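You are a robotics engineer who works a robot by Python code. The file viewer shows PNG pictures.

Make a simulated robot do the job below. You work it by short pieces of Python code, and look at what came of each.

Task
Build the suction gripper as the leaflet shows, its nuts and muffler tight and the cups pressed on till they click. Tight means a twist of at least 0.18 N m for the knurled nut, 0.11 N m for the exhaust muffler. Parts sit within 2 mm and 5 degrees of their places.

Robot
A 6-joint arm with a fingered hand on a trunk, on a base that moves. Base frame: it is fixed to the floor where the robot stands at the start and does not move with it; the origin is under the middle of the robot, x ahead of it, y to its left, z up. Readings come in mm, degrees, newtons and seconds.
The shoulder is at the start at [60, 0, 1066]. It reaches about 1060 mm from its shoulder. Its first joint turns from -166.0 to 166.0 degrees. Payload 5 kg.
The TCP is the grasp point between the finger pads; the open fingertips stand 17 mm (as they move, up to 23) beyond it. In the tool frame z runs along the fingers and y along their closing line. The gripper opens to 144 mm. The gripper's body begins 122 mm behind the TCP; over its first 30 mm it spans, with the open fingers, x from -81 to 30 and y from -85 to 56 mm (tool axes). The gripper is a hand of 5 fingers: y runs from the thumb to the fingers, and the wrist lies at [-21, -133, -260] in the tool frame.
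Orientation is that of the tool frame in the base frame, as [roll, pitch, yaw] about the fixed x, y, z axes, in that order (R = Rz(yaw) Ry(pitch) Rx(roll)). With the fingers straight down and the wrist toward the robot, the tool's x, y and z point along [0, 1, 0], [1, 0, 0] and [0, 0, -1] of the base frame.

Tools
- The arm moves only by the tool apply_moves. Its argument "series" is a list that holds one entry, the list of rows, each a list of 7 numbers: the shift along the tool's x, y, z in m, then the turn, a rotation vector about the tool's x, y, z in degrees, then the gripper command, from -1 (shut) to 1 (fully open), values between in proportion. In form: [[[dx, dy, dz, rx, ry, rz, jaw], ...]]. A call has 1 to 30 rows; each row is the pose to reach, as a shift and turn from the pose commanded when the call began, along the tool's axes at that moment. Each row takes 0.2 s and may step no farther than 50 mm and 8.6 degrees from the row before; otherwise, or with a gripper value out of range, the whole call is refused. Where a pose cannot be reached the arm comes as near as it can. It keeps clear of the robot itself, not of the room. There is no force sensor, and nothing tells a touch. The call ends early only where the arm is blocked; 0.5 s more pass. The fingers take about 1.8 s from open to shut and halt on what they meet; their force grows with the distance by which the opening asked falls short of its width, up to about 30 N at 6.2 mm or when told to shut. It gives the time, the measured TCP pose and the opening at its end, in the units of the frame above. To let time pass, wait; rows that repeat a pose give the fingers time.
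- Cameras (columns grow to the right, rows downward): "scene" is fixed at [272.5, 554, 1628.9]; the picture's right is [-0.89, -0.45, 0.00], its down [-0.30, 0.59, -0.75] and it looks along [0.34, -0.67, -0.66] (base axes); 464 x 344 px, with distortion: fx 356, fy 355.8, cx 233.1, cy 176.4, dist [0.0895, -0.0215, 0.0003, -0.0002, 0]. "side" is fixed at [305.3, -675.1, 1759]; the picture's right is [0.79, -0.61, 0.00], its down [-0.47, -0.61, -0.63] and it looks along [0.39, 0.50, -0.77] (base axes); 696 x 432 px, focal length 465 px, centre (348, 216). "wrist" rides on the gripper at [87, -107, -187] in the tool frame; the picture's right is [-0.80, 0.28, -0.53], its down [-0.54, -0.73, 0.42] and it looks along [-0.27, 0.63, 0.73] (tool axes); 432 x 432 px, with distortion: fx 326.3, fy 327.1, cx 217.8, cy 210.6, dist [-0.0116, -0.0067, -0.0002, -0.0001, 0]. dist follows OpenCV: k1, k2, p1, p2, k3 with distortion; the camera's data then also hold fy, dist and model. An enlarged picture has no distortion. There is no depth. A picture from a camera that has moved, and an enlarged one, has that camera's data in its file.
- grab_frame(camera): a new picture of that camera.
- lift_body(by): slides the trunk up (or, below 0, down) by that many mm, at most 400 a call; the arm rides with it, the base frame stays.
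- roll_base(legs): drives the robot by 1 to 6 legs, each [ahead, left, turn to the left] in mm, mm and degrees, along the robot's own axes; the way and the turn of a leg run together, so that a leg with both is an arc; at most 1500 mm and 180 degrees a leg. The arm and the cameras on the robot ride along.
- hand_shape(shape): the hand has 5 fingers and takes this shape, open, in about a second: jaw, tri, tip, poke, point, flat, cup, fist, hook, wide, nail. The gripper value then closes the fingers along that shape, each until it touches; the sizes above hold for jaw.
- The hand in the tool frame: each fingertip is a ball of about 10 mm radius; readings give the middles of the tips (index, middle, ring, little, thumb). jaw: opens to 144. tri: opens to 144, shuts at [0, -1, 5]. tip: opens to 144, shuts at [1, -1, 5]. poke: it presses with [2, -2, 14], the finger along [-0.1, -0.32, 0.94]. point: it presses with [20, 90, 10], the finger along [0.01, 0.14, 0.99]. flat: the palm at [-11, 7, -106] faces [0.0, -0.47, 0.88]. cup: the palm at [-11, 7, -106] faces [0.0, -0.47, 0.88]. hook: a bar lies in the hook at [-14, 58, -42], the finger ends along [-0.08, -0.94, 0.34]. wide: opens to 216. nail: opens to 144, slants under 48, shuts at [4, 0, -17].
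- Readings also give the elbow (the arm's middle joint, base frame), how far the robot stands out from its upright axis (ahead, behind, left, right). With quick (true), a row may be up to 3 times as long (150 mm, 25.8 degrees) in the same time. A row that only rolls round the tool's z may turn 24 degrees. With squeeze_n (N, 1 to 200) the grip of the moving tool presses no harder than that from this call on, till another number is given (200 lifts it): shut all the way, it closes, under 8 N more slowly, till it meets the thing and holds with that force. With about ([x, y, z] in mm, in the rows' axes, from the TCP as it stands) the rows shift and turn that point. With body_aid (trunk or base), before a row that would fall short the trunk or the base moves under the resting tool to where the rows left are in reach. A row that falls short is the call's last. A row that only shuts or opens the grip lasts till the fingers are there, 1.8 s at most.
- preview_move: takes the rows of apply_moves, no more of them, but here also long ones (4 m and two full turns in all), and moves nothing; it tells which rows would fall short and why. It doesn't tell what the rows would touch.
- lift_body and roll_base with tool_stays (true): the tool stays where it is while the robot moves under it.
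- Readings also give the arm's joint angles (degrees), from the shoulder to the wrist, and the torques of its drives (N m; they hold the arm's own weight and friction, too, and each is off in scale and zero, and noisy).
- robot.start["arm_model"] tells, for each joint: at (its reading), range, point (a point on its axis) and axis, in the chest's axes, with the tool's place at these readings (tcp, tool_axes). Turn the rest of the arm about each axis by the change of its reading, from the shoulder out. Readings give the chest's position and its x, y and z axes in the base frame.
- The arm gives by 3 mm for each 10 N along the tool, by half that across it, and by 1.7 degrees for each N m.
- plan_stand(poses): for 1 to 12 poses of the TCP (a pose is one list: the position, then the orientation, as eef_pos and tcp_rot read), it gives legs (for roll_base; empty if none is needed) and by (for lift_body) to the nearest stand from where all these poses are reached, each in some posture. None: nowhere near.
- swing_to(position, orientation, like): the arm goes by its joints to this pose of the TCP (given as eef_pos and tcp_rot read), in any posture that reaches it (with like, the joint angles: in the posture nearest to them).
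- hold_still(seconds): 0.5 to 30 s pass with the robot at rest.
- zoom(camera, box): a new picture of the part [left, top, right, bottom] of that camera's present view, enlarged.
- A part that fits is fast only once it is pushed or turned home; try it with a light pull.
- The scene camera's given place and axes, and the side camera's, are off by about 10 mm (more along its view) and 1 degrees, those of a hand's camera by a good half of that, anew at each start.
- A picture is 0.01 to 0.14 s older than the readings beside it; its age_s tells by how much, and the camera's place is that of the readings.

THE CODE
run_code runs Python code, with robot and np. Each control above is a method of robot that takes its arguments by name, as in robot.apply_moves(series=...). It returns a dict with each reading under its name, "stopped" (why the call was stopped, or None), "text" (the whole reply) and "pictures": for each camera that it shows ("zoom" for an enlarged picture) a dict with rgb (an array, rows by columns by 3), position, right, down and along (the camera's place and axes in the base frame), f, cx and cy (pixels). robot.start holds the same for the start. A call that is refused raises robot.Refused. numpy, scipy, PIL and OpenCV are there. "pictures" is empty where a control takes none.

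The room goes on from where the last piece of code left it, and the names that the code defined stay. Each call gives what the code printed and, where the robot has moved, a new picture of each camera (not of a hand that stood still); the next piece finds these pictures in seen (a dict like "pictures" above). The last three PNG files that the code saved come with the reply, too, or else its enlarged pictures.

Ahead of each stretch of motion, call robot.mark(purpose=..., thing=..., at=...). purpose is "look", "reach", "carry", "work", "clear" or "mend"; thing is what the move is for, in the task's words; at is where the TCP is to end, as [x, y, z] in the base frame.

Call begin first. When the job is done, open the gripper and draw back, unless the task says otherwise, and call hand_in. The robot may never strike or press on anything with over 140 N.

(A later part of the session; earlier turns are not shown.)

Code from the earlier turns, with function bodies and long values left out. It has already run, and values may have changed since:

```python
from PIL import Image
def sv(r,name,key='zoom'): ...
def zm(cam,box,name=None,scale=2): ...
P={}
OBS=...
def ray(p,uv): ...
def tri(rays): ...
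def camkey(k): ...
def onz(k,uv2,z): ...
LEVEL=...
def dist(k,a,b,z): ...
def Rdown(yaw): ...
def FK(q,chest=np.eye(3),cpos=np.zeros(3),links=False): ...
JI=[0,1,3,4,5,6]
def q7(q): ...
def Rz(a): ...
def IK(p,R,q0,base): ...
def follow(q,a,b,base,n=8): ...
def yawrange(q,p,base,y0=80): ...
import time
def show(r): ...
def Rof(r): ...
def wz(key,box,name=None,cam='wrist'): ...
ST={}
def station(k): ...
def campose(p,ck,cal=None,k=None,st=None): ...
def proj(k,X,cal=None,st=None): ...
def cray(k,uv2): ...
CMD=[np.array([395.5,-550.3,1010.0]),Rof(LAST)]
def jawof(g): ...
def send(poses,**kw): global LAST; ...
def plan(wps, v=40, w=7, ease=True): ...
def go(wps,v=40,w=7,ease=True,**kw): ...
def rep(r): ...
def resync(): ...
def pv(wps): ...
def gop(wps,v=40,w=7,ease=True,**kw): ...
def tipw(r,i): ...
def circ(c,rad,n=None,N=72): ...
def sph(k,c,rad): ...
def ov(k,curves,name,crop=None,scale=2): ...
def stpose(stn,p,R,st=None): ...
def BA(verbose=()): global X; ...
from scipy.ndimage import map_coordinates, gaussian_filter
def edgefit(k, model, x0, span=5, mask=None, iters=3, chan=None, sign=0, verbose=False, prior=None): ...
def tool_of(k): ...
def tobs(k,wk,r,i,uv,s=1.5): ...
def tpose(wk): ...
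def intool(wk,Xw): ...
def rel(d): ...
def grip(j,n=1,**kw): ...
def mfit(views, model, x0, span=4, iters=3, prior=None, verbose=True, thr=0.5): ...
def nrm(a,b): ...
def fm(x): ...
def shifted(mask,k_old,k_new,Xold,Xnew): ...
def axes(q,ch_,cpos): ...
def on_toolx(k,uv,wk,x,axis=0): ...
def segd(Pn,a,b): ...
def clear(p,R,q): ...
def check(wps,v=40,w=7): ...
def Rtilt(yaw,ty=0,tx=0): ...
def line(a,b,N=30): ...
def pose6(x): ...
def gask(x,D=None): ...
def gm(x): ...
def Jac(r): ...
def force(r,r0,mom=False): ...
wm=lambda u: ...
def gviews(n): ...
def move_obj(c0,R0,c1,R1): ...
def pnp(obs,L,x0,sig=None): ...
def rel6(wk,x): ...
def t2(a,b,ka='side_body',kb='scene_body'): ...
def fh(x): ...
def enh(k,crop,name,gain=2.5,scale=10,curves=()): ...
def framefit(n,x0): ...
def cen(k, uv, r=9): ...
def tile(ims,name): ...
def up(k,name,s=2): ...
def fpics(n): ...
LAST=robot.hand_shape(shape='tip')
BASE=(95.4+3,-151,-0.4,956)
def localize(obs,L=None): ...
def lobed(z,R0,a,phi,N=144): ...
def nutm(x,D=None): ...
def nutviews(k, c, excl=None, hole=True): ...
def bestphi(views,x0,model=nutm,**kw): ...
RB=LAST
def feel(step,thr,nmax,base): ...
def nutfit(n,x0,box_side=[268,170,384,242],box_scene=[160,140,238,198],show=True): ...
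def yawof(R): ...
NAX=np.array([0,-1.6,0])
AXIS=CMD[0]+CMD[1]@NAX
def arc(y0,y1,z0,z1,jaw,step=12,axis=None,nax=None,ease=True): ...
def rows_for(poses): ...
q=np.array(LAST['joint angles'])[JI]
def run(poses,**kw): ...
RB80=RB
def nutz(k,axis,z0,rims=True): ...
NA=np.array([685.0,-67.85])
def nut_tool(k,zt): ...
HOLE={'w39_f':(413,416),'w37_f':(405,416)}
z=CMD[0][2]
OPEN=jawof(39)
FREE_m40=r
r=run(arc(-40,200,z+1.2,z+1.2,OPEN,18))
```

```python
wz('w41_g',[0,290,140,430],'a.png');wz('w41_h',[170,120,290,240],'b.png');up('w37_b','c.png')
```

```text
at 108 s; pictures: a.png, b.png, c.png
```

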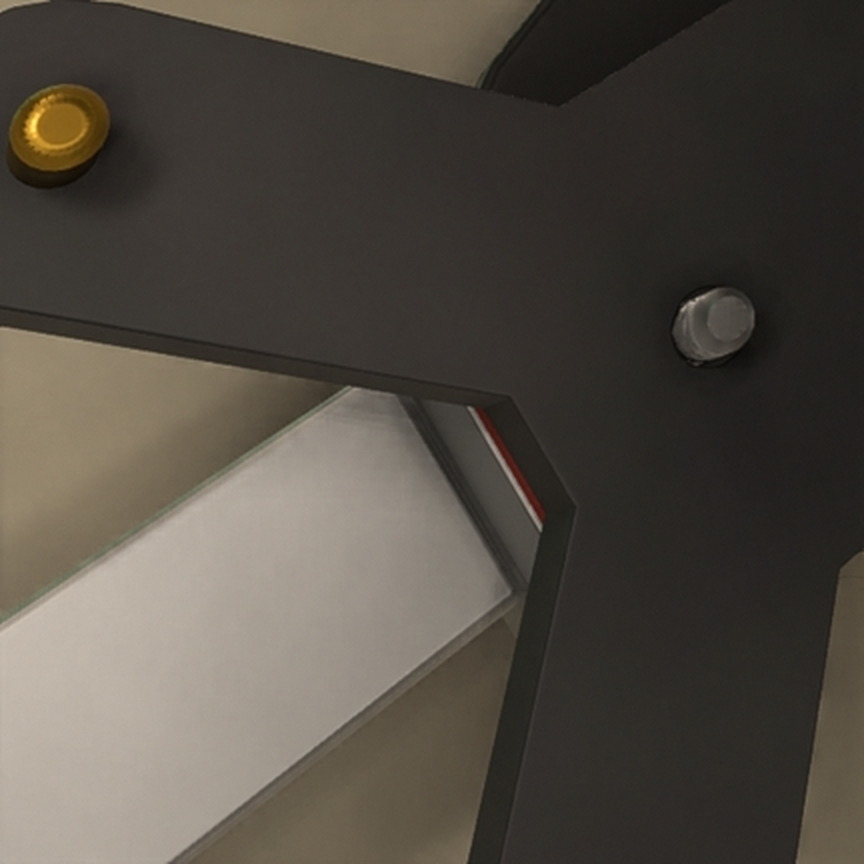

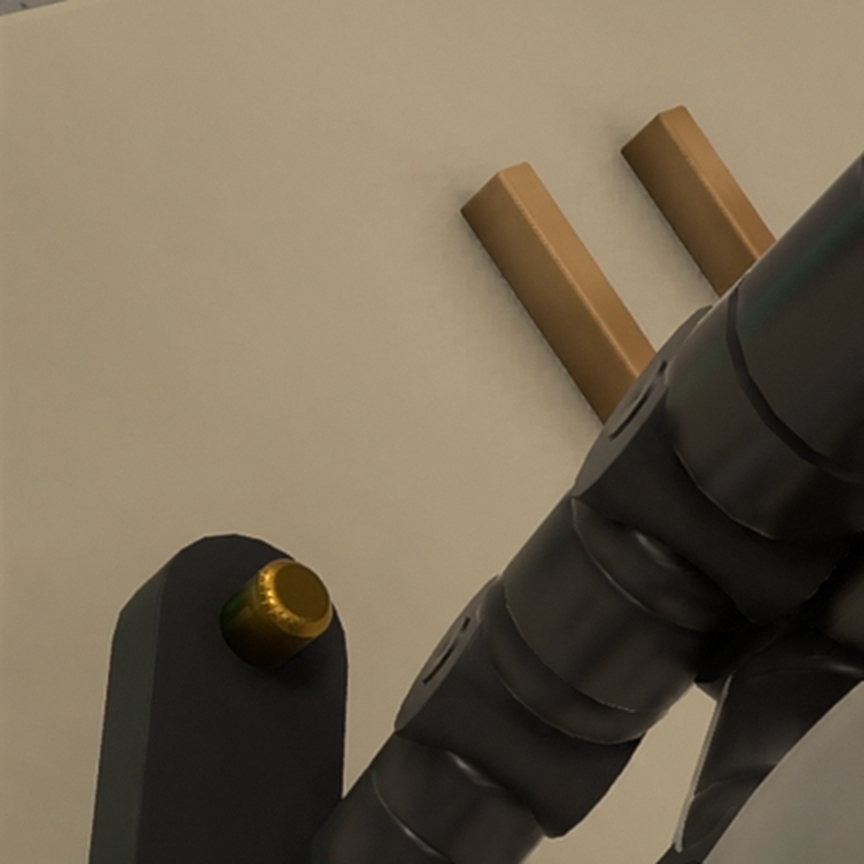

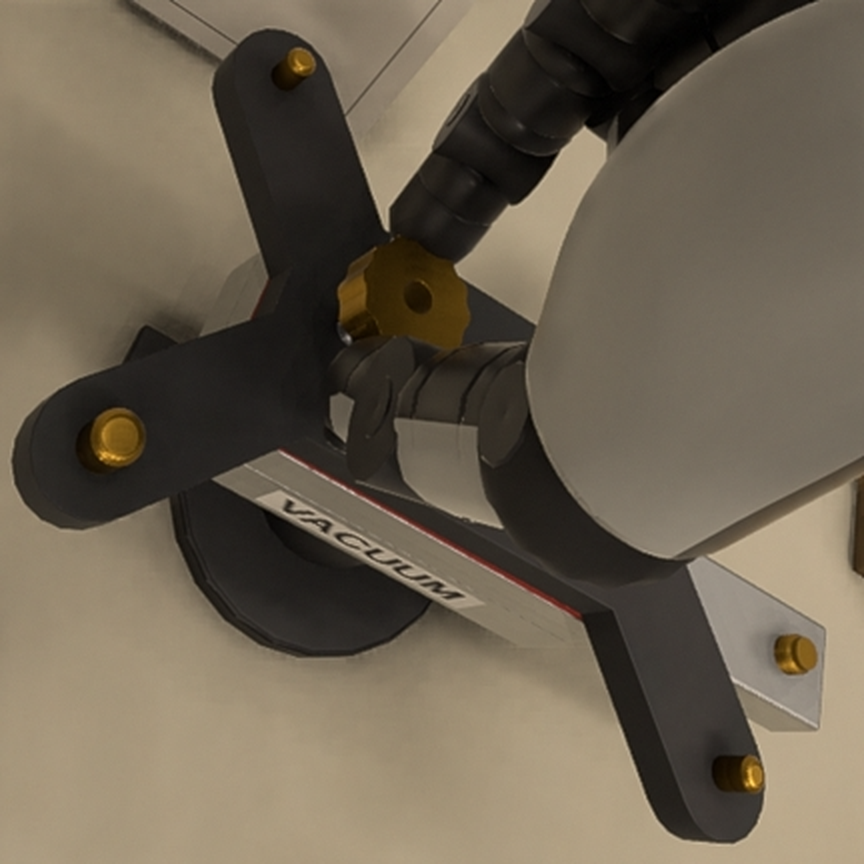

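```python
OBS['w41_g']=dict(studB=(730,318),BgB=(63,123));OBS['w41_h']=dict(BbA=(299,592),s2a=(528,163),s1a=(684,106))
OBS['w39_g'].update(BbB=(219,179),BgB=(715,299));OBS['w39_h']=dict(BgA=(411,571))
OBS['w37_b']=dict(BgA=(302,62),BbA=(120,436),BgB=(752,773),port=(805,653))
OBS['scene_f33']=dict(BbA=(388,564),BgA=(94,397),BbB=(514,76),BgB=(797,219))
OBS['side_f37']=dict(BbA=(329,353),BbB=(1118,733));OBS['side_f33']=dict(BgB=(624,742),BbB=(1069,554));OBS['side_f39']=dict(BgA=(748,198))
OBS['w41_f']=dict(nA1=(421,395));OBS['w39_f']=dict(nA1=(413,416));OBS['scene_f39']=dict(nA1=(464,483.5))
LEVEL+= [['BbA','BbB'],['BgA','BgB']]
ST.pop('w34',None)
BA(['studA','studB','nA1','BbA','BbB','BgA','BgB','port'])
print(intool('w41_f',X['nA1']),intool('w39_f',X['nA1']),tpose('w41_f')[0],CMD[0])
HOLE['w40_f']=(424,417);print(nut_tool('w40_f',intool('w39_f',X['nA1'])[2]+.3))
```

```text
{'side': array([ 9.08,  7.4 , -8.4 ,  0.6 , -0.55, -0.17]), 'scene': array([ 9.48,  1.12, -0.29,  0.01, -0.23, -1.5 ]), 'wrist': array([-0.86,  7.83, -2.74,  0.22, -0.12, -0.1 ])} cost 94.5 sd wrist [0.32 0.34 0.51 0.07 0.06 0.06]
{'w37': array([ 0.05,  0.79, -0.07,  0.05,  0.02,  0.02]), 'w39': array([-0.04,  0.09, -0.02,  0.01,  0.06, -0.07]), 'w4': array([ 0.45, -0.25,  0.11, -0.01,  0.01,  0.02]), 'w41': array([-0.5 ,  0.43, -0.52, -0.04,  0.04,  0.07])}
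tips [('side_f4', [-1.0, -1.4]), ('w10_f', [-4.8, -3.4]), ('w10_f', [3.5, -2.3]), ('side_f10', [2.3, -0.7]), ('w19_f', [7.9, -0.6]), ('w19_f', [-0.5, -2.2]), ('scene_f19', [3.9, -3.6]), ('scene_f19', [-1.3, -3.3])]
studA [685.59 -68.29 940.35] [0.34 0.32 0.51] [('side_bo', [0.8, -1.4]), ('scene_b', [0.2, -0.5]), ('w3_body', [-0.6, 0.4])]
studB [ 671.98 -147.15  940.44] [0.31 0.29 0.5 ] [('side_bo', [0.6, -1.9]), ('scene_b', [-0.2, -0.4]), ('w0_body', [3.1, -0.6]), ('w3_body', [-0.2, 0.6]), ('w39_g', [-1.0, 1.6]), ('w41_g', [-1.3, -0.4])]
nA1 [685.62 -68.21 951.75] [0.33 0.32 0.5 ] [('w41_f', [-0.2, -0.4]), ('w39_f', [-0.2, -0.2]), ('scene_f', [-0.7, -0.2])]
BbA [646.   -22.79 943.47] [0.33 0.35 0.5 ] [('w41_h', [1.5, 0.0]), ('w37_b', [0.3, 0.2]), ('scene_f', [0.7, 0.7]), ('side_f3', [-0.1, 1.9])]
BbB [ 711.37 -191.53  943.42] [0.32 0.31 0.5 ] [('w39_g', [-0.4, -0.5]), ('scene_f', [-0.6, -0.2]), ('side_f3', [-1.0, 0.6]), ('side_f3', [-0.0, -0.4])]
BgA [736.98 -37.75 942.76] [0.34 0.33 0.5 ] [('w39_h', [0.1, -0.1]), ('w37_b', [-0.7, -0.6]), ('scene_f', [-0.1, 0.2]), ('side_f3', [0.5, 0.7])]
BgB [ 620.67 -176.54  942.65] [0.32 0.3  0.5 ] [('w39_g', [1.8, -0.8]), ('w41_g', [0.5, 0.6]), ('w37_b', [0.3, -0.0]), ('scene_f', [0.3, 1.2]), ('side_f3', [-0.2, 0.4])]
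port [ 657.47 -230.9   908.9 ] [0.33 0.3  0.51] [('side_bo', [0.4, -0.8]), ('scene_b', [-0.6, 0.6]), ('w0_body', [2.0, 0.7]), ('w2_body', [0.1, -0.0]), ('w39_g', [1.1, 0.4]), ('w37_b', [-0.5, 0.3])]
[-0.46  1.11  2.13] [-0.63 -1.09  2.7 ] [685.57 -69.41 953.89] [686.06 -67.48 955.7 ]
[-1.96 -0.34  3.  ]
at 108 s; pictures: none, as the robot has not moved
```

```python
STA,STB=X['studA'].copy(),X['studB'].copy();NA=X['nA1'][:2].copy()
CORR=np.array([[-40,-1.8,.3],[80,0,0],[200,-.4,2.2]])
AX0=AXIS.copy()
def axf(y): return AX0+np.array([np.interp(y,CORR[:,0],CORR[:,1]),np.interp(y,CORR[:,0],CORR[:,2]),0])
def at(y,z,j):
    R=Rdown(y);return (np.r_[axf(y)[:2],z]-R@NAX,R,j)
CNT=[50]
def wphase(ztool=3.0):
    CNT[0]+=1;k='w%d_f'%CNT[0];wz(k,[160,215,280,335]);p,R=tpose(k)
    img=P[k]['rgb'].astype(float);yel=(img[...,0]-img[...,2])/(img.sum(2)+20)
    # hole from a coarse search, then lobes
    best=None
    from scipy.ndimage import binary_fill_holes,binary_opening
    m=binary_fill_holes(binary_opening(yel>0.3,iterations=2));ys,xs=np.nonzero(m)
    c0=p+R@np.array([-.5,-1,ztool]);u0=proj(k,c0)
    # right-most point of the nut gives its sideways place
    g=gaussian_filter(m.astype(float),1)
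    for dx in np.arange(-3,3.1,.5):
        for dy in np.arange(-3,3.1,.5):
            c=c0+R@[dx,dy,0];ui=proj(k,circ(c,11.6,N=24));uo=proj(k,circ(c,13.2,N=24));far=(uo-proj(k,c))@[.9,-.4]>0
            sc=map_coordinates(g,[ui[:,1],ui[:,0]],order=1).sum()-map_coordinates(g,[uo[far,1],uo[far,0]],order=1).sum()+(1-map_coordinates(g,proj(k,circ(c-[0,0,10],13.2,N=24))[~far].T[::-1],order=1)).sum()
            if best is None or sc>best[0]:best=(sc,c)
    c0=best[1];vs=nutviews(k,c0,lambda u:(u[:,1]<490)&~((u[:,0]>380)&(u[:,1]<350)))
    x0=bestphi(vs,[*c0,0,0,0])
    x=mfit(vs,lambda x:nutm([x[0],x[1],c0[2],0,0,x[2]]),[c0[0],c0[1],x0[5]],span=4,thr=.2,iters=4,verbose=False)
    return k,intool(k,[x[0],x[1],c0[2]]),x[2]%30
def sz(z0,axis,box=[160,140,238,198],cam='scene'):
    CNT[0]+=1;k='%s_f%d'%(cam,CNT[0]);P[k]=zm(cam,box);return nutz(k,axis,z0)[2],k
def close_at(y,z,sq):
    r=send([at(y,z,-1.)],squeeze_n=sq);r=send([at(y,z,-1.)]);return r
def open_at(y,z):
    r=send([at(y,z,OPEN)]);return r
def stroke(ztop,y0=200,y1=-40,sq=12,back=True,zoff=4.2):
    z=ztop+zoff;dz=(y0-y1)/360
    r=close_at(y0,z,sq);time.sleep(.5);k,t0,ph0=wphase();g0=r['finger_gap']
    r=run(arc(y0,y1,z,z-dz,-1.,14,axis=axf));time.sleep(.5)
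    k,t1,ph1=wphase();zt,ks=sz(ztop-dz,NA)
    print('gap',g0,r['finger_gap'],'nut in tool',t0,t1,'phase',round(ph0,1),round(ph1,1),'top',round(zt,2),'F,Mz',force(r,FREE_m40,True))
    return zt,k,ks
ztop=sz(951.75,NA,cam='scene')[0] if False else nutz('scene_f39',NA,951.8)[2];print(ztop)
zt,k,ks=stroke(ztop);up(k,'a.png');up(ks,'b.png')
```

```text
951.7229141457286
t 114.8 pos [682.9, -68.1, 954.2] rot [179.9, -0.5, -39.8] gap 19.4 err [-0.88  1.81 -1.06] [-0.4  -0.32  0.2 ] tips [1.1, 18.1, 4.7] [0.1, -23.1, 4.8] stop None
    q [-19.0, 31.1, 0.0, 67.6, -80.1, 147.5, 86.3] tau [0.66, -30.48, 0.24, -14.31, -1.85, -0.32, 0.07] chest [96.4, -150.2, 955.6]
gap 20.1 19.4 nut in tool [-0.29 -1.42  3.  ] [ 0.19 -0.93  3.  ] phase 5.5 7.5 top 951.09 F,Mz [-0.97  1.54  1.81  0.1 ]
at 115 s; pictures: scene, wrist, side, a.png, b.png
```

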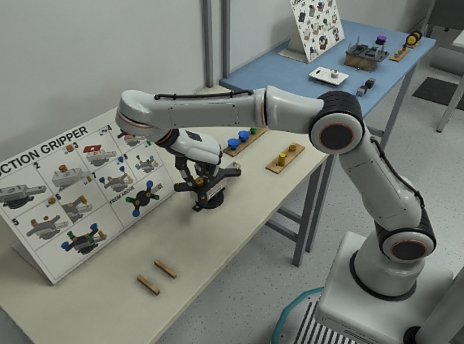

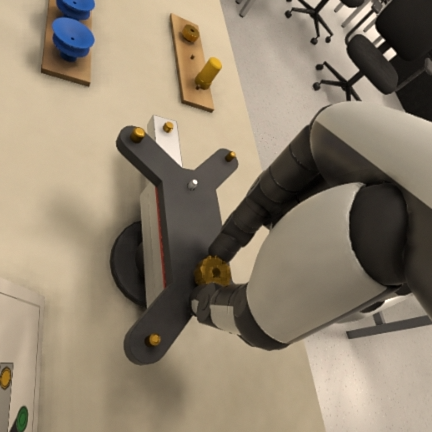

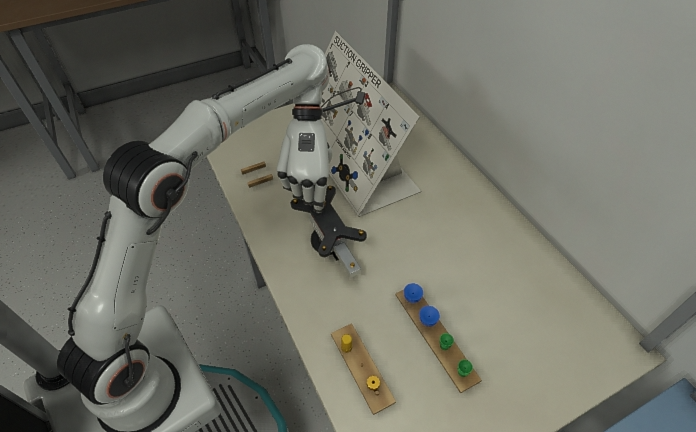

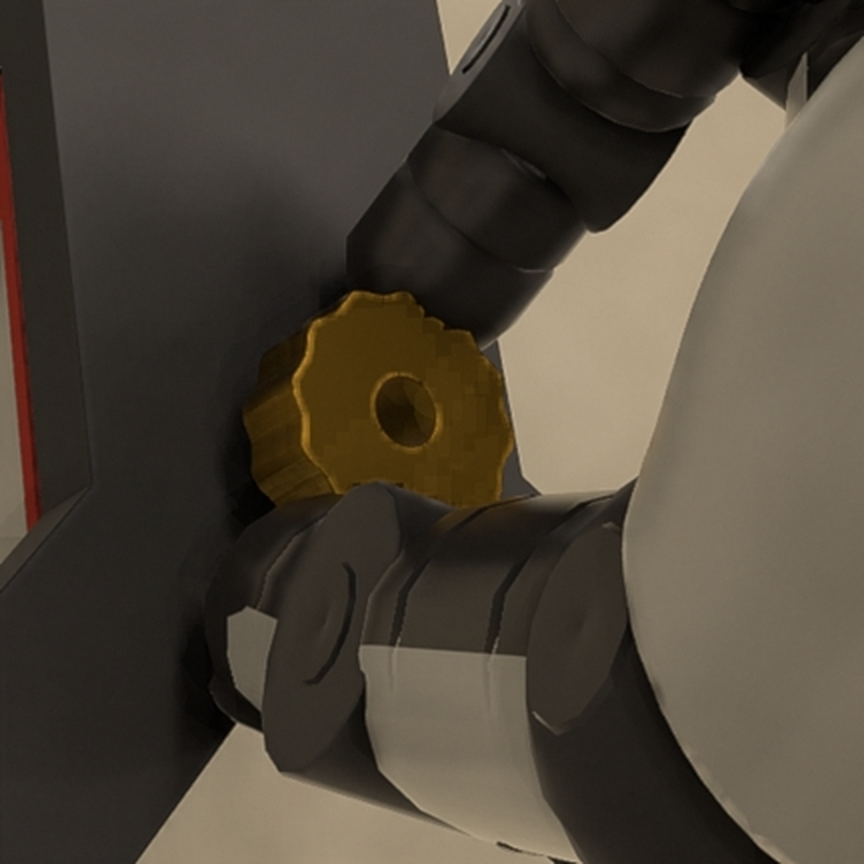

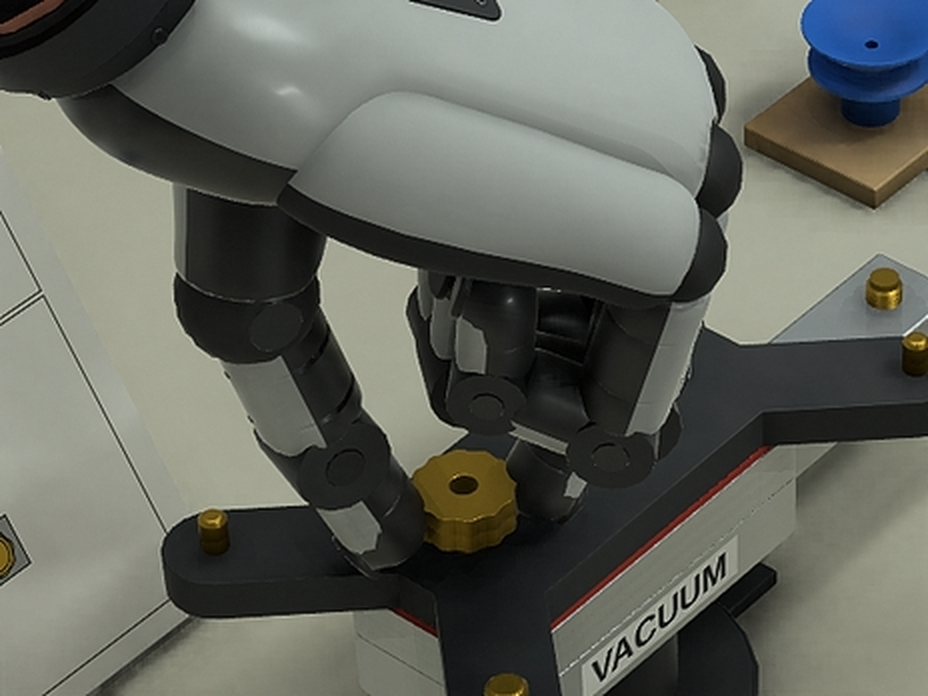

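```python
def back(z,y0=-40,y1=200):
    r=open_at(y0,CMD[0][2]+.5);r2=run(arc(y0,y1,CMD[0][2],z,OPEN,22,axis=axf));return r,r2
for i in range(3):
    zoff=4.2 if zt>950.2 else 4.7
    r1,r2=back(zt+zoff)
    z0=zt;zt,k,ks=stroke(z0,zoff=zoff)
    if z0-zt<0.5: break
up(k,'a.png');up(ks,'b.png')
```

```text
t 120.0 pos [685.2, -64.2, 954.5] rot [-179.8, 0.5, -159.7] gap 39.2 err [-0.46  1.08 -0.79] [-0.02 -0.54  0.3 ] tips [0.2, 28.9, 6.0] [0.2, -31.3, 4.4] stop None
    q [2.5, 24.8, 0.0, 76.8, -4.2, 114.6, -153.8] tau [-0.3, -29.84, 0.24, -14.74, 2.35, 1.53, 0.05] chest [96.3, -150.7, 955.5]
t 127.0 pos [684.1, -69.3, 953.6] rot [180.0, -0.3, -39.9] gap 20.7 err [ 0.32  0.61 -1.02] [-0.19 -0.23  0.1 ] tips [1.0, 16.7, 6.6] [-0.4, -23.8, 3.5] stop None
    q [-18.9, 31.0, 0.0, 67.8, -79.7, 147.2, 86.5] tau [-1.31, -30.33, 0.32, -15.03, -1.05, -0.03, -0.12] chest [96.3, -150.5, 955.6]
gap 20.4 20.7 nut in tool [ 0.36 -3.27  3.  ] [-0.03 -2.05  3.  ] phase 7.4 9.1 top 950.39 F,Mz [-2.08 -2.18  1.83  0.04]
t 132.8 pos [685.2, -65.8, 952.7] rot [180.0, 0.1, -160.2] gap 40.7 err [-0.46 -0.52 -1.89] [ 0.03 -0.09 -0.2 ] tips [0.3, 30.4, 5.4] [0.2, -30.5, 3.8] stop None
    q [2.8, 24.8, 0.0, 77.1, -4.1, 114.6, -153.6] tau [-0.29, -29.87, 0.12, -15.77, 2.02, 1.79, -0.04] chest [96.4, -150.8, 955.5]
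t 139.3 pos [681.0, -68.8, 954.0] rot [179.8, 0.1, -40.0] gap 10.3 err [-2.78  1.11  0.08] [-0.09  0.21  0.  ] tips [0.8, 13.3, 5.8] [-4.6, -18.5, 4.0] stop None
    q [-18.8, 31.0, 0.0, 67.9, -79.8, 147.7, 85.9] tau [1.33, -30.81, 0.62, -15.53, -2.83, -1.31, 0.23] chest [95.9, -150.1, 955.6]
gap 12.7 10.3 nut in tool [-0.73 -1.59  3.  ] [ 2.9 -3.3  3. ] phase 12.5 13.8 top 949.81 F,Mz [-5.2   3.06  0.87  0.05]
t 144.7 pos [685.5, -65.0, 953.6] rot [-179.9, 0.4, -159.8] gap 37.6 err [-0.16  0.28 -0.91] [ 0.04 -0.41  0.2 ] tips [0.6, 29.2, 6.1] [0.0, -30.5, 4.0] stop None
    q [2.6, 25.0, 0.0, 76.7, -4.3, 114.8, -153.8] tau [-0.86, -29.74, 0.06, -15.9, 2.21, 1.9, -0.04] chest [96.5, -150.8, 955.5]
t 151.2 pos [683.3, -68.9, 953.2] rot [179.9, -0.1, -40.0] gap 21.2 err [-0.48  1.01 -0.65] [-0.14 -0.01 -0.  ] tips [1.6, 17.5, 5.2] [-0.5, -23.6, 4.5] stop None
    q [-18.8, 31.0, 0.0, 67.9, -79.7, 147.3, 86.5] tau [0.38, -31.3, 0.6, -14.19, -1.52, -0.34, 0.1] chest [96.4, -150.2, 955.6]
gap 21.7 21.2 nut in tool [ 0.76 -2.44  3.  ] [ 1.04 -2.98  3.  ] phase 19.0 0.5 top 949.18 F,Mz [-1.57  0.45  1.57  0.15]
at 151 s; pictures: scene, wrist, side, a.png, b.png
```

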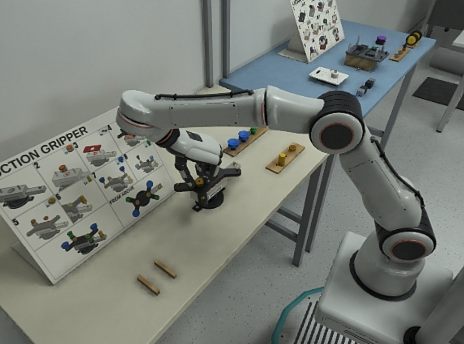

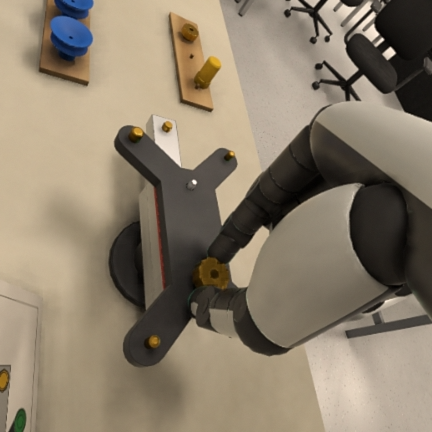

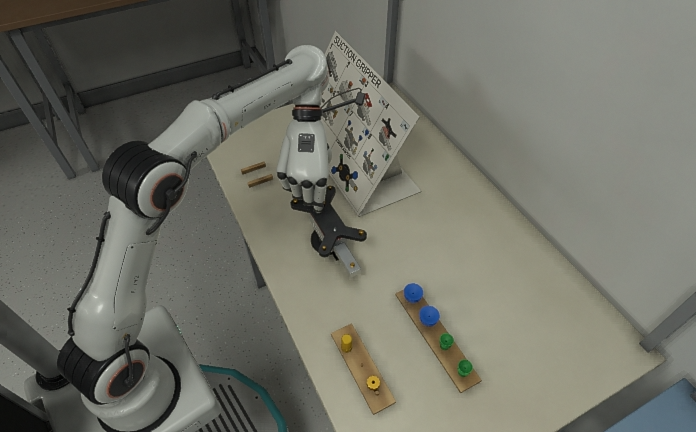

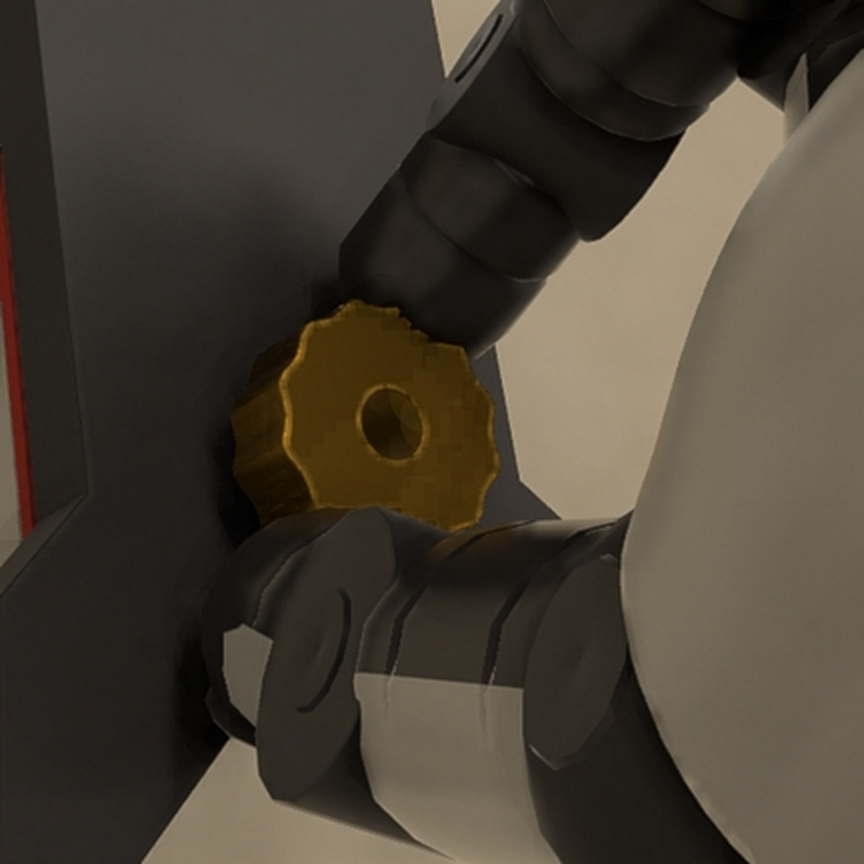

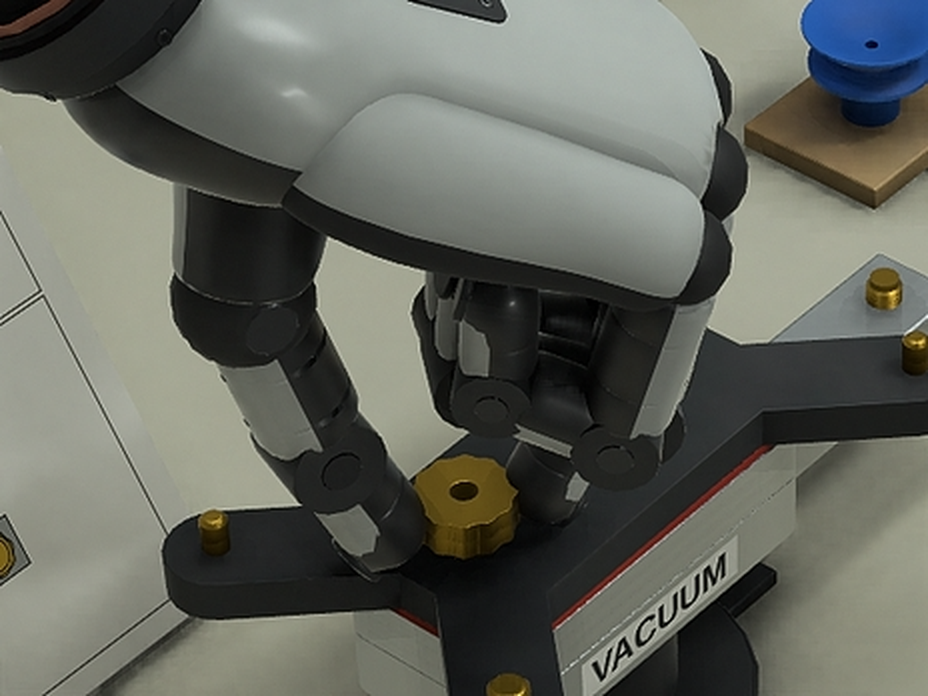

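```python
ks_=[k for k in P if k.startswith('w5') or k.startswith('w6') or k.startswith('scene_f5') or k.startswith('scene_f6')];print(ks_)
tile([Image.fromarray(P[k]['rgb']).resize((648,648)) for k in('w57_f','w58_f','w60_f')],'a.png');up('scene_f59','b.png')
```

```text
['w5_f', 'w6_f', 'w51_f', 'w52_f', 'scene_f53', 'w54_f', 'w55_f', 'scene_f56', 'w57_f', 'w58_f', 'scene_f59', 'w60_f', 'w61_f', 'scene_f62']
at 151 s; pictures: a.png, b.png
```

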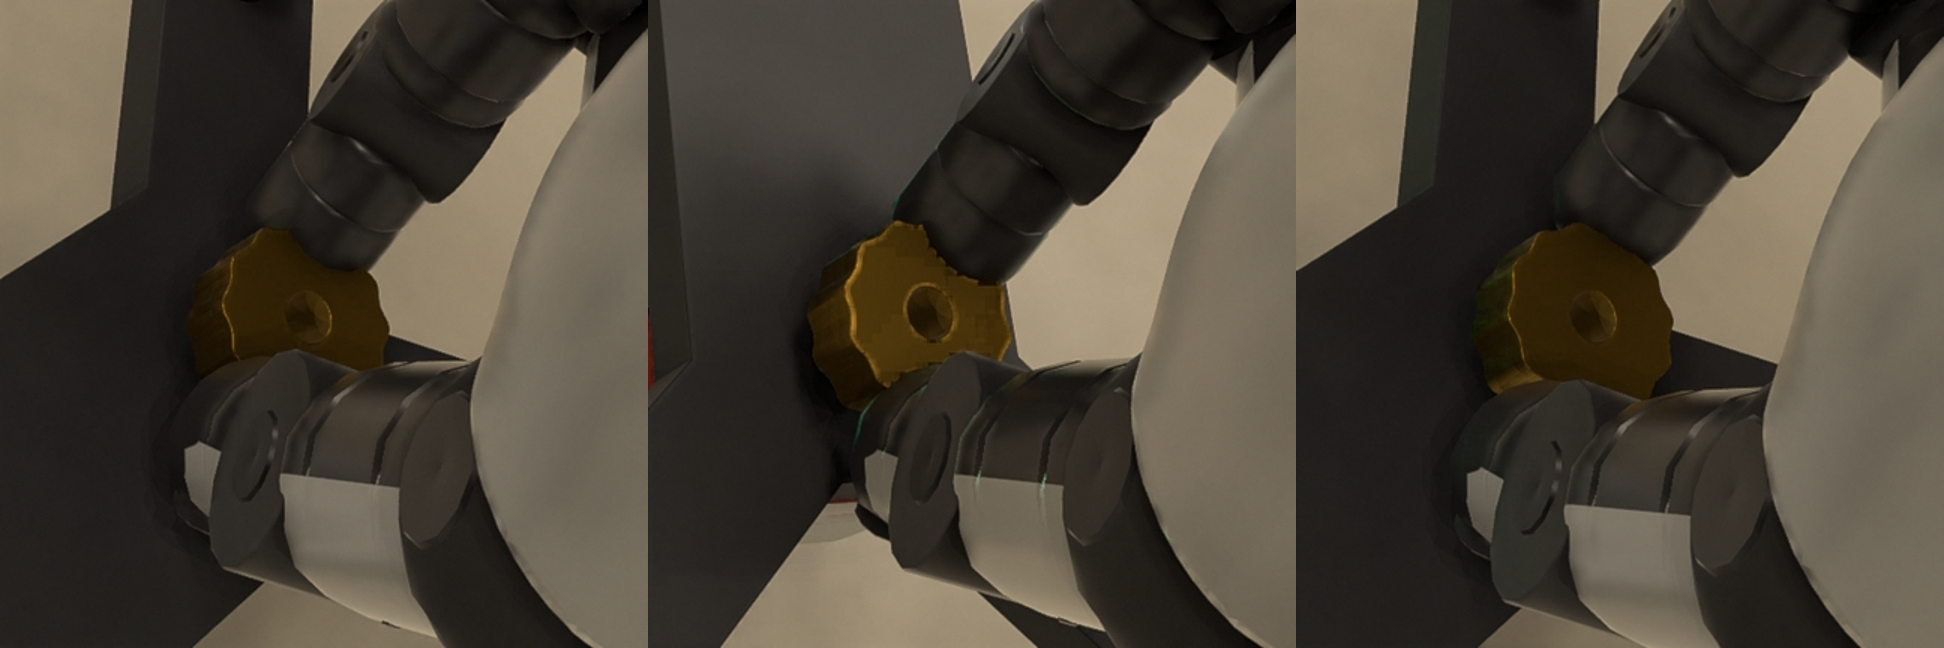

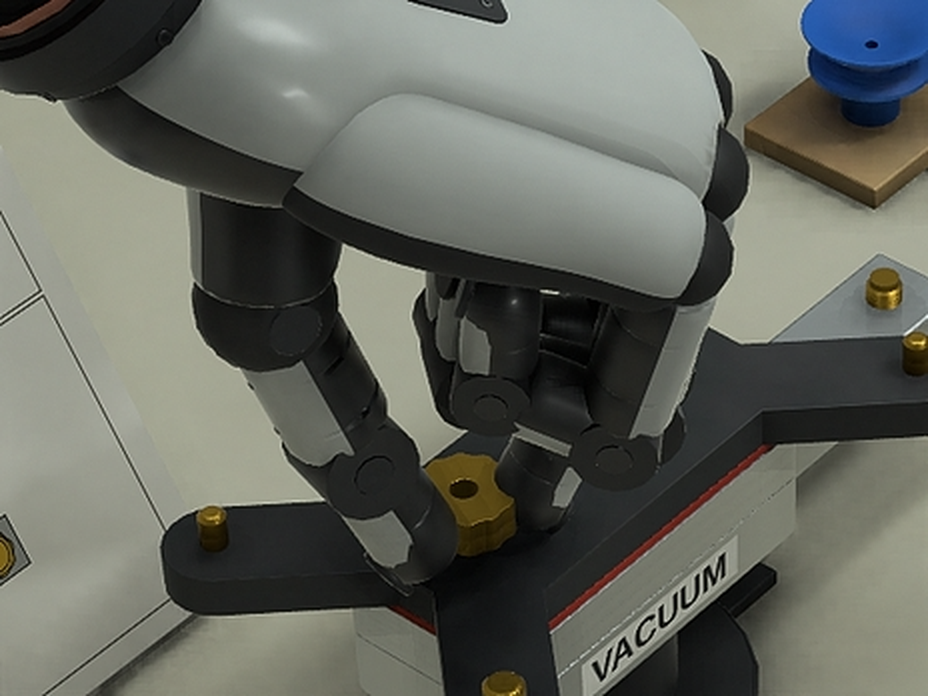

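```python
SHUT=jawof(15)
def close_at(y,z,sq):
    r=send([at(y,z,SHUT)],squeeze_n=sq);r=send([at(y,z,SHUT)]);return r
r1,r2=back(zt+4.7);FREE_200=r2
z=zt+4.7
r=close_at(200,z,16);time.sleep(.5);k,t0,ph0=wphase();print(r['finger_gap'],t0,ph0)
r=run(arc(200,80,z,z-.3,SHUT,14,axis=axf));time.sleep(.5);k,t1,ph1=wphase();zt,ks=sz(zt-.3,NA);print(t1,ph1,zt,force(r,RB80,True))
up(k,'a.png');up(ks,'b.png')
```

```text
t 156.5 pos [686.0, -64.8, 952.7] rot [180.0, 0.5, -159.8] gap 40.0 err [ 0.34  0.48 -1.18] [ 0.17 -0.47  0.2 ] tips [-0.3, 30.0, 6.5] [-0.1, -31.5, 4.0] stop None
    q [2.8, 25.0, 0.0, 76.8, -4.1, 114.8, -154.2] tau [-0.15, -29.48, 0.51, -14.51, 1.74, 1.68, 0.01] chest [96.4, -150.8, 955.5]
21.0 [ 0.08 -1.03  3.  ] 3.865451211287516
t 161.0 pos [686.1, -71.8, 953.6] rot [-179.9, 0.1, 80.0] gap 15.3 err [-2.08 -2.54  0.02] [-0.08  0.12 -0.  ] tips [1.1, 15.8, 6.1] [-1.2, -20.1, 4.5] stop None
    q [-12.3, -5.5, 0.0, 114.7, -33.0, 44.1, 23.6] tau [-1.55, -17.16, -0.26, -17.14, -0.09, -1.57, 0.04] chest [95.2, -150.1, 955.3]
[ 2.46 -1.12  3.  ] 22.792396301317304 948.9131611331572 [ 0.03 -2.98  3.69  0.04]
at 161 s; pictures: scene, wrist, side, a.png, b.png
```

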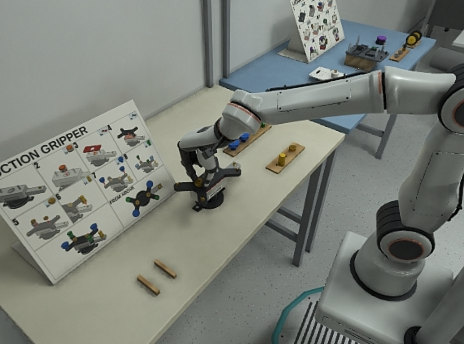

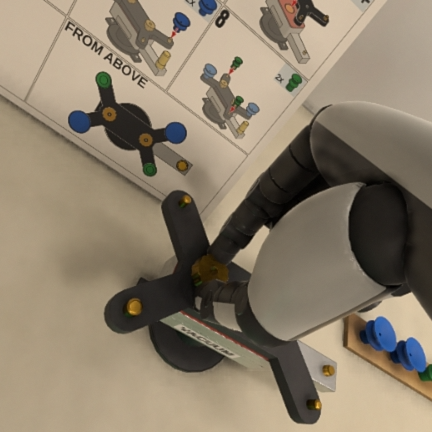

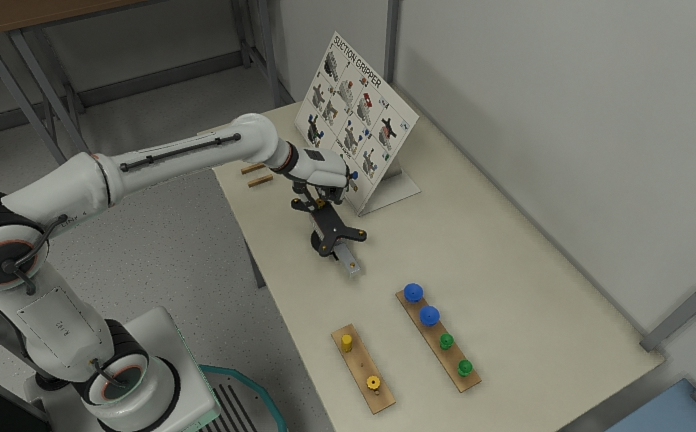

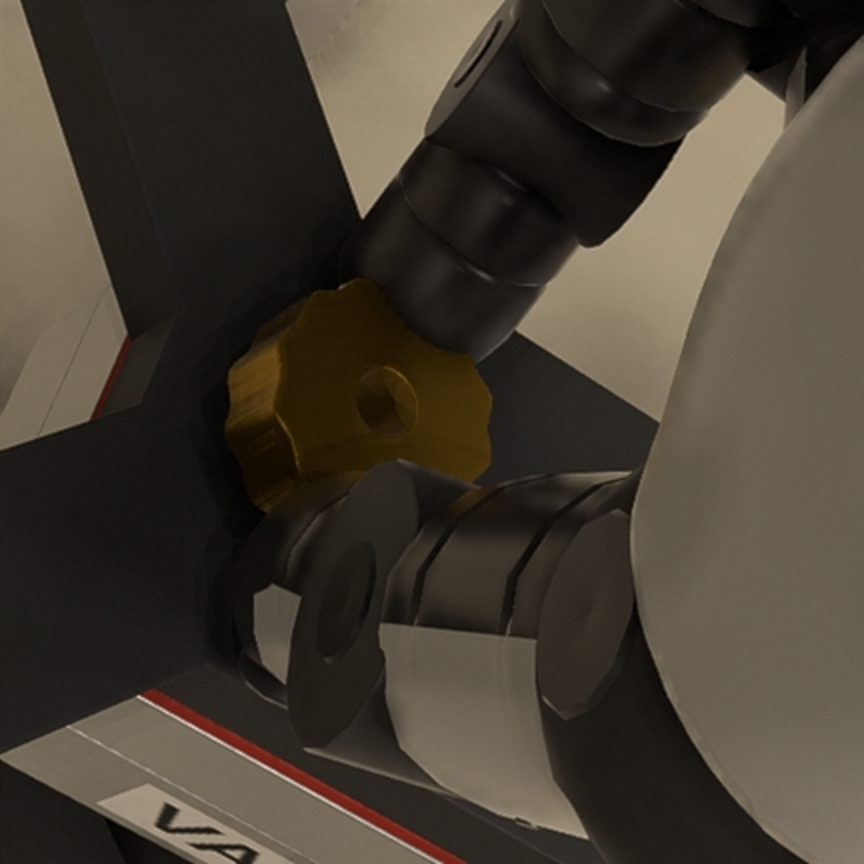

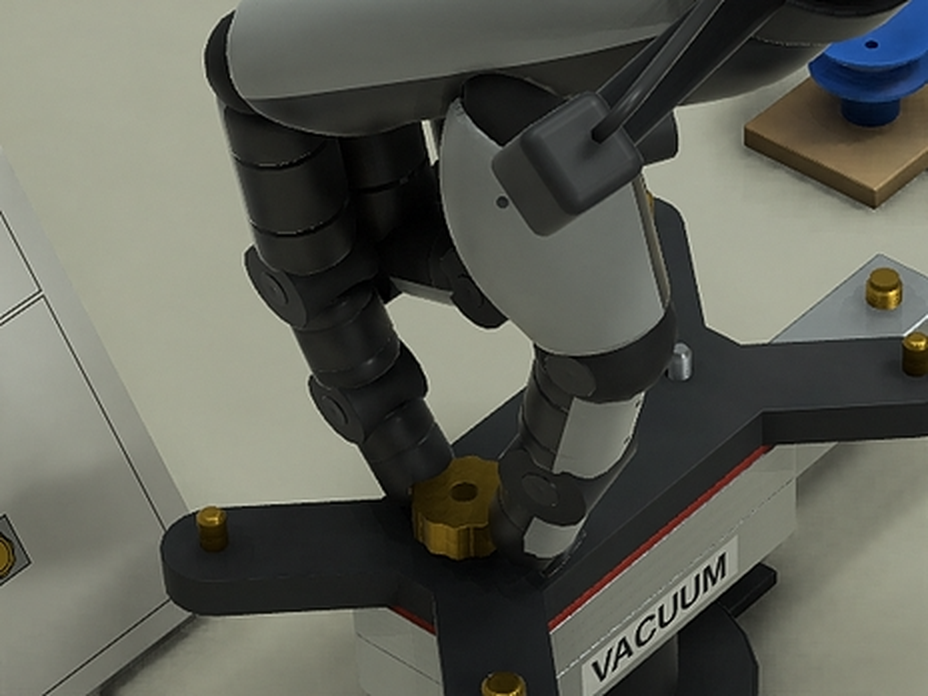

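```python
z=CMD[0][2]
r=send([at(80,z,-1.)],squeeze_n=16);rep(r);print(force(r,RB80,True))
r=run(arc(80,40,z,z,-1.,10,axis=axf));time.sleep(.5);k,t1,ph1=wphase();zt,ks=sz(zt-.1,NA);print(t1,ph1,zt)
up(k,'a.png');up(ks,'b.png');P['side_f70']=zm('side',[268,170,384,242],'c.png')
```

```text
t 162.6 pos [687.3, -69.1, 953.4] rot [-179.8, 0.2, 80.0] gap 14.6 err [-0.88  0.16 -0.18] [-0.16  0.23 -0.  ] tips [2.2, 15.8, 5.2] [-2.2, -19.6, 3.5] stop None
    q [-12.5, -5.3, 0.0, 114.5, -33.1, 44.3, 23.7] tau [-0.66, -18.22, 0.27, -17.09, -0.8, -1.73, -0.03] chest [95.2, -150.0, 955.4]
[-0.48 -0.43  2.67  0.04]
t 164.2 pos [687.8, -69.0, 951.6] rot [179.8, 0.0, 40.1] gap 13.1 err [ 0.76  1.11 -1.98] [-0.15 -0.13  0.1 ] tips [3.3, 14.4, 5.8] [-4.3, -18.7, 4.4] stop None
    q [-22.2, 3.4, 0.0, 105.1, -60.7, 75.7, 65.9] tau [1.48, -20.16, 0.33, -14.78, -2.24, -0.24, -0.15] chest [94.9, -152.0, 956.2]
[-1.37 -1.22  3.  ] 12.401592517021069 950.3013719987831
at 164 s; pictures: scene, wrist, side, a.png, b.png, c.png
```

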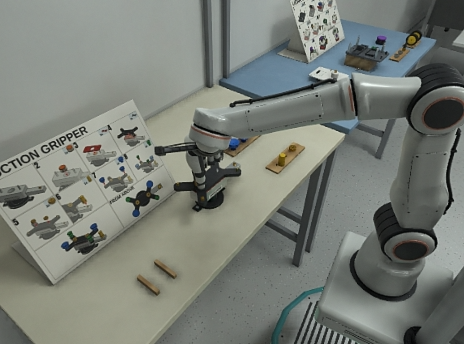

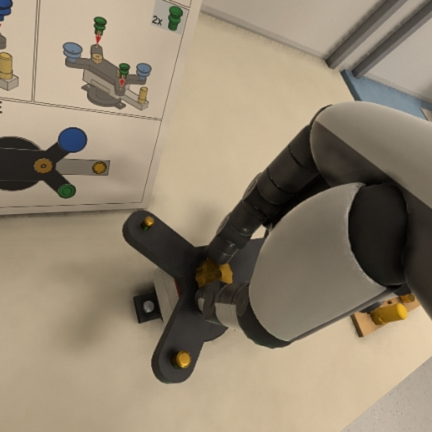

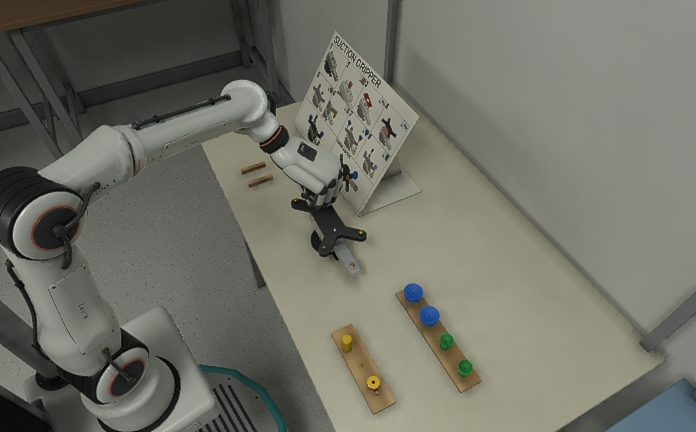

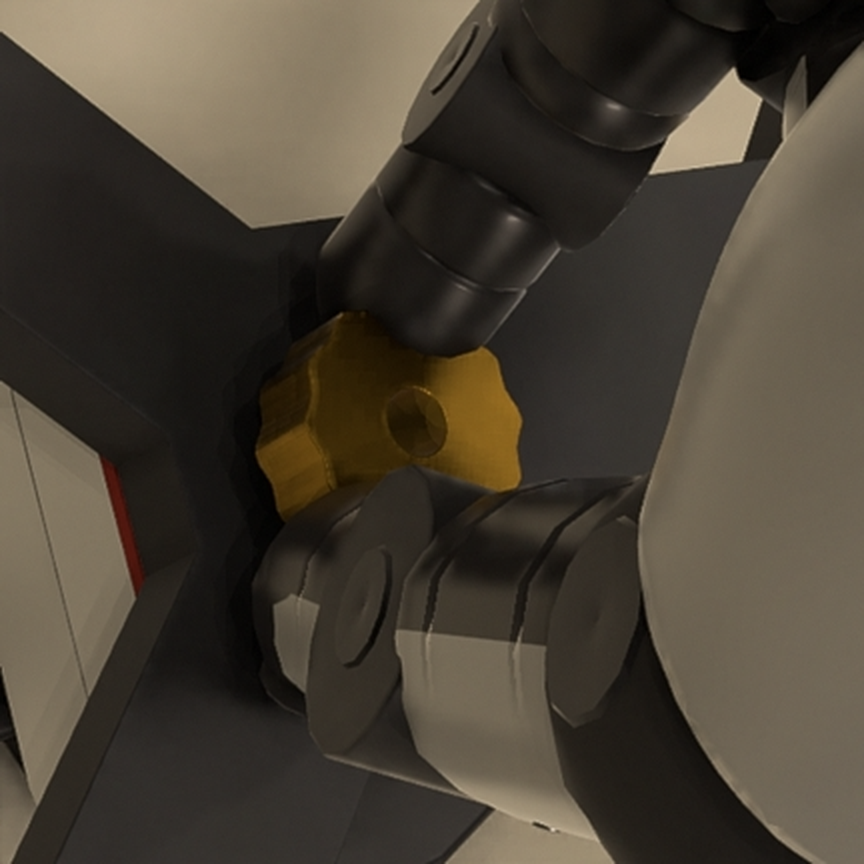

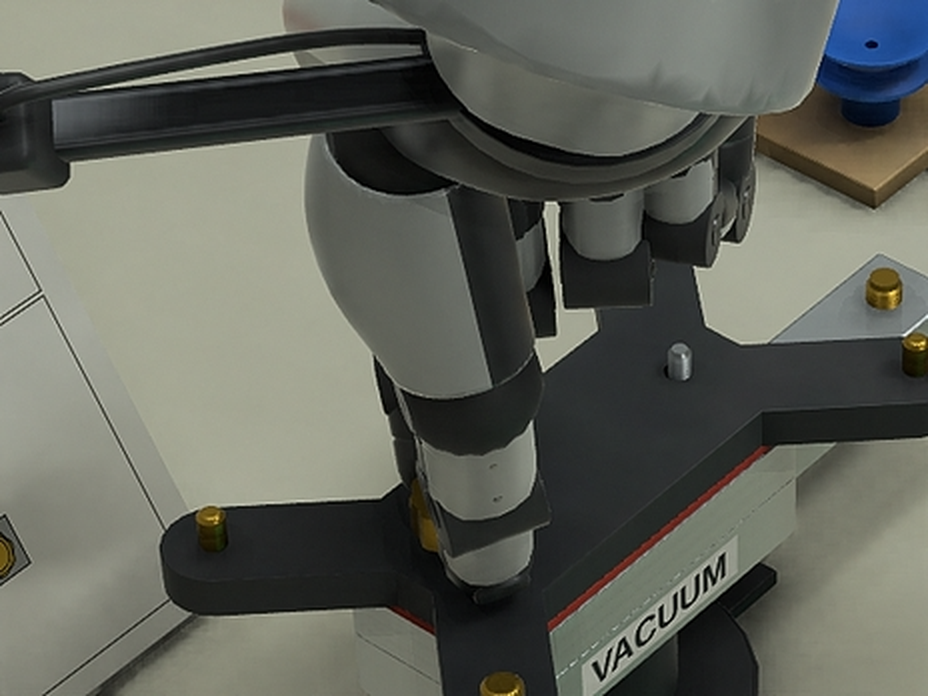

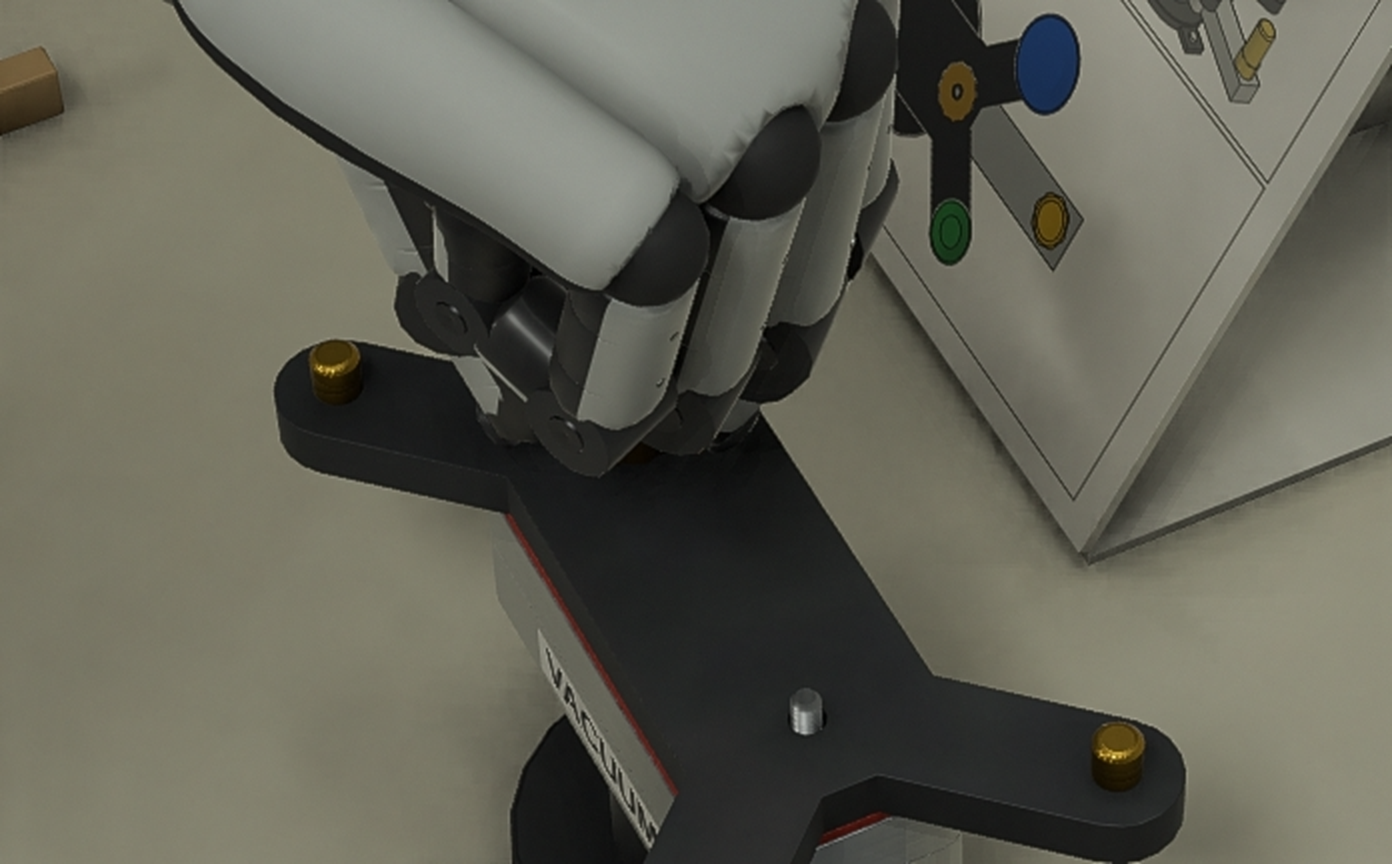

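```python
def taus(n=1): return np.array(LAST['joint torques'])
r=run(arc(40,-40,z,z-.2,-1.,12,axis=axf));time.sleep(.5);k,t1,ph1=wphase();zt,ks=sz(948.6,NA);print(t1,ph1,zt,force(r,FREE_m40,True));RH=r
up(k,'a.png');up(ks,'b.png')
```

```text
t 166.3 pos [683.5, -69.2, 953.1] rot [179.7, -0.5, -39.8] gap 13.6 err [-0.28  0.71 -0.28] [-0.55 -0.19  0.2 ] tips [1.0, 13.7, 5.2] [-1.9, -19.6, 4.4] stop None
    q [-18.9, 31.2, 0.0, 67.7, -79.9, 147.1, 86.6] tau [0.76, -28.55, 0.45, -12.47, -1.38, -0.53, 0.31] chest [95.1, -152.0, 956.3]
[-0.45 -2.11  3.  ] 15.324105516056054 948.6559610208529 [-3.51  1.19  7.28  0.37]
at 166 s; pictures: scene, wrist, side, a.png, b.png
```

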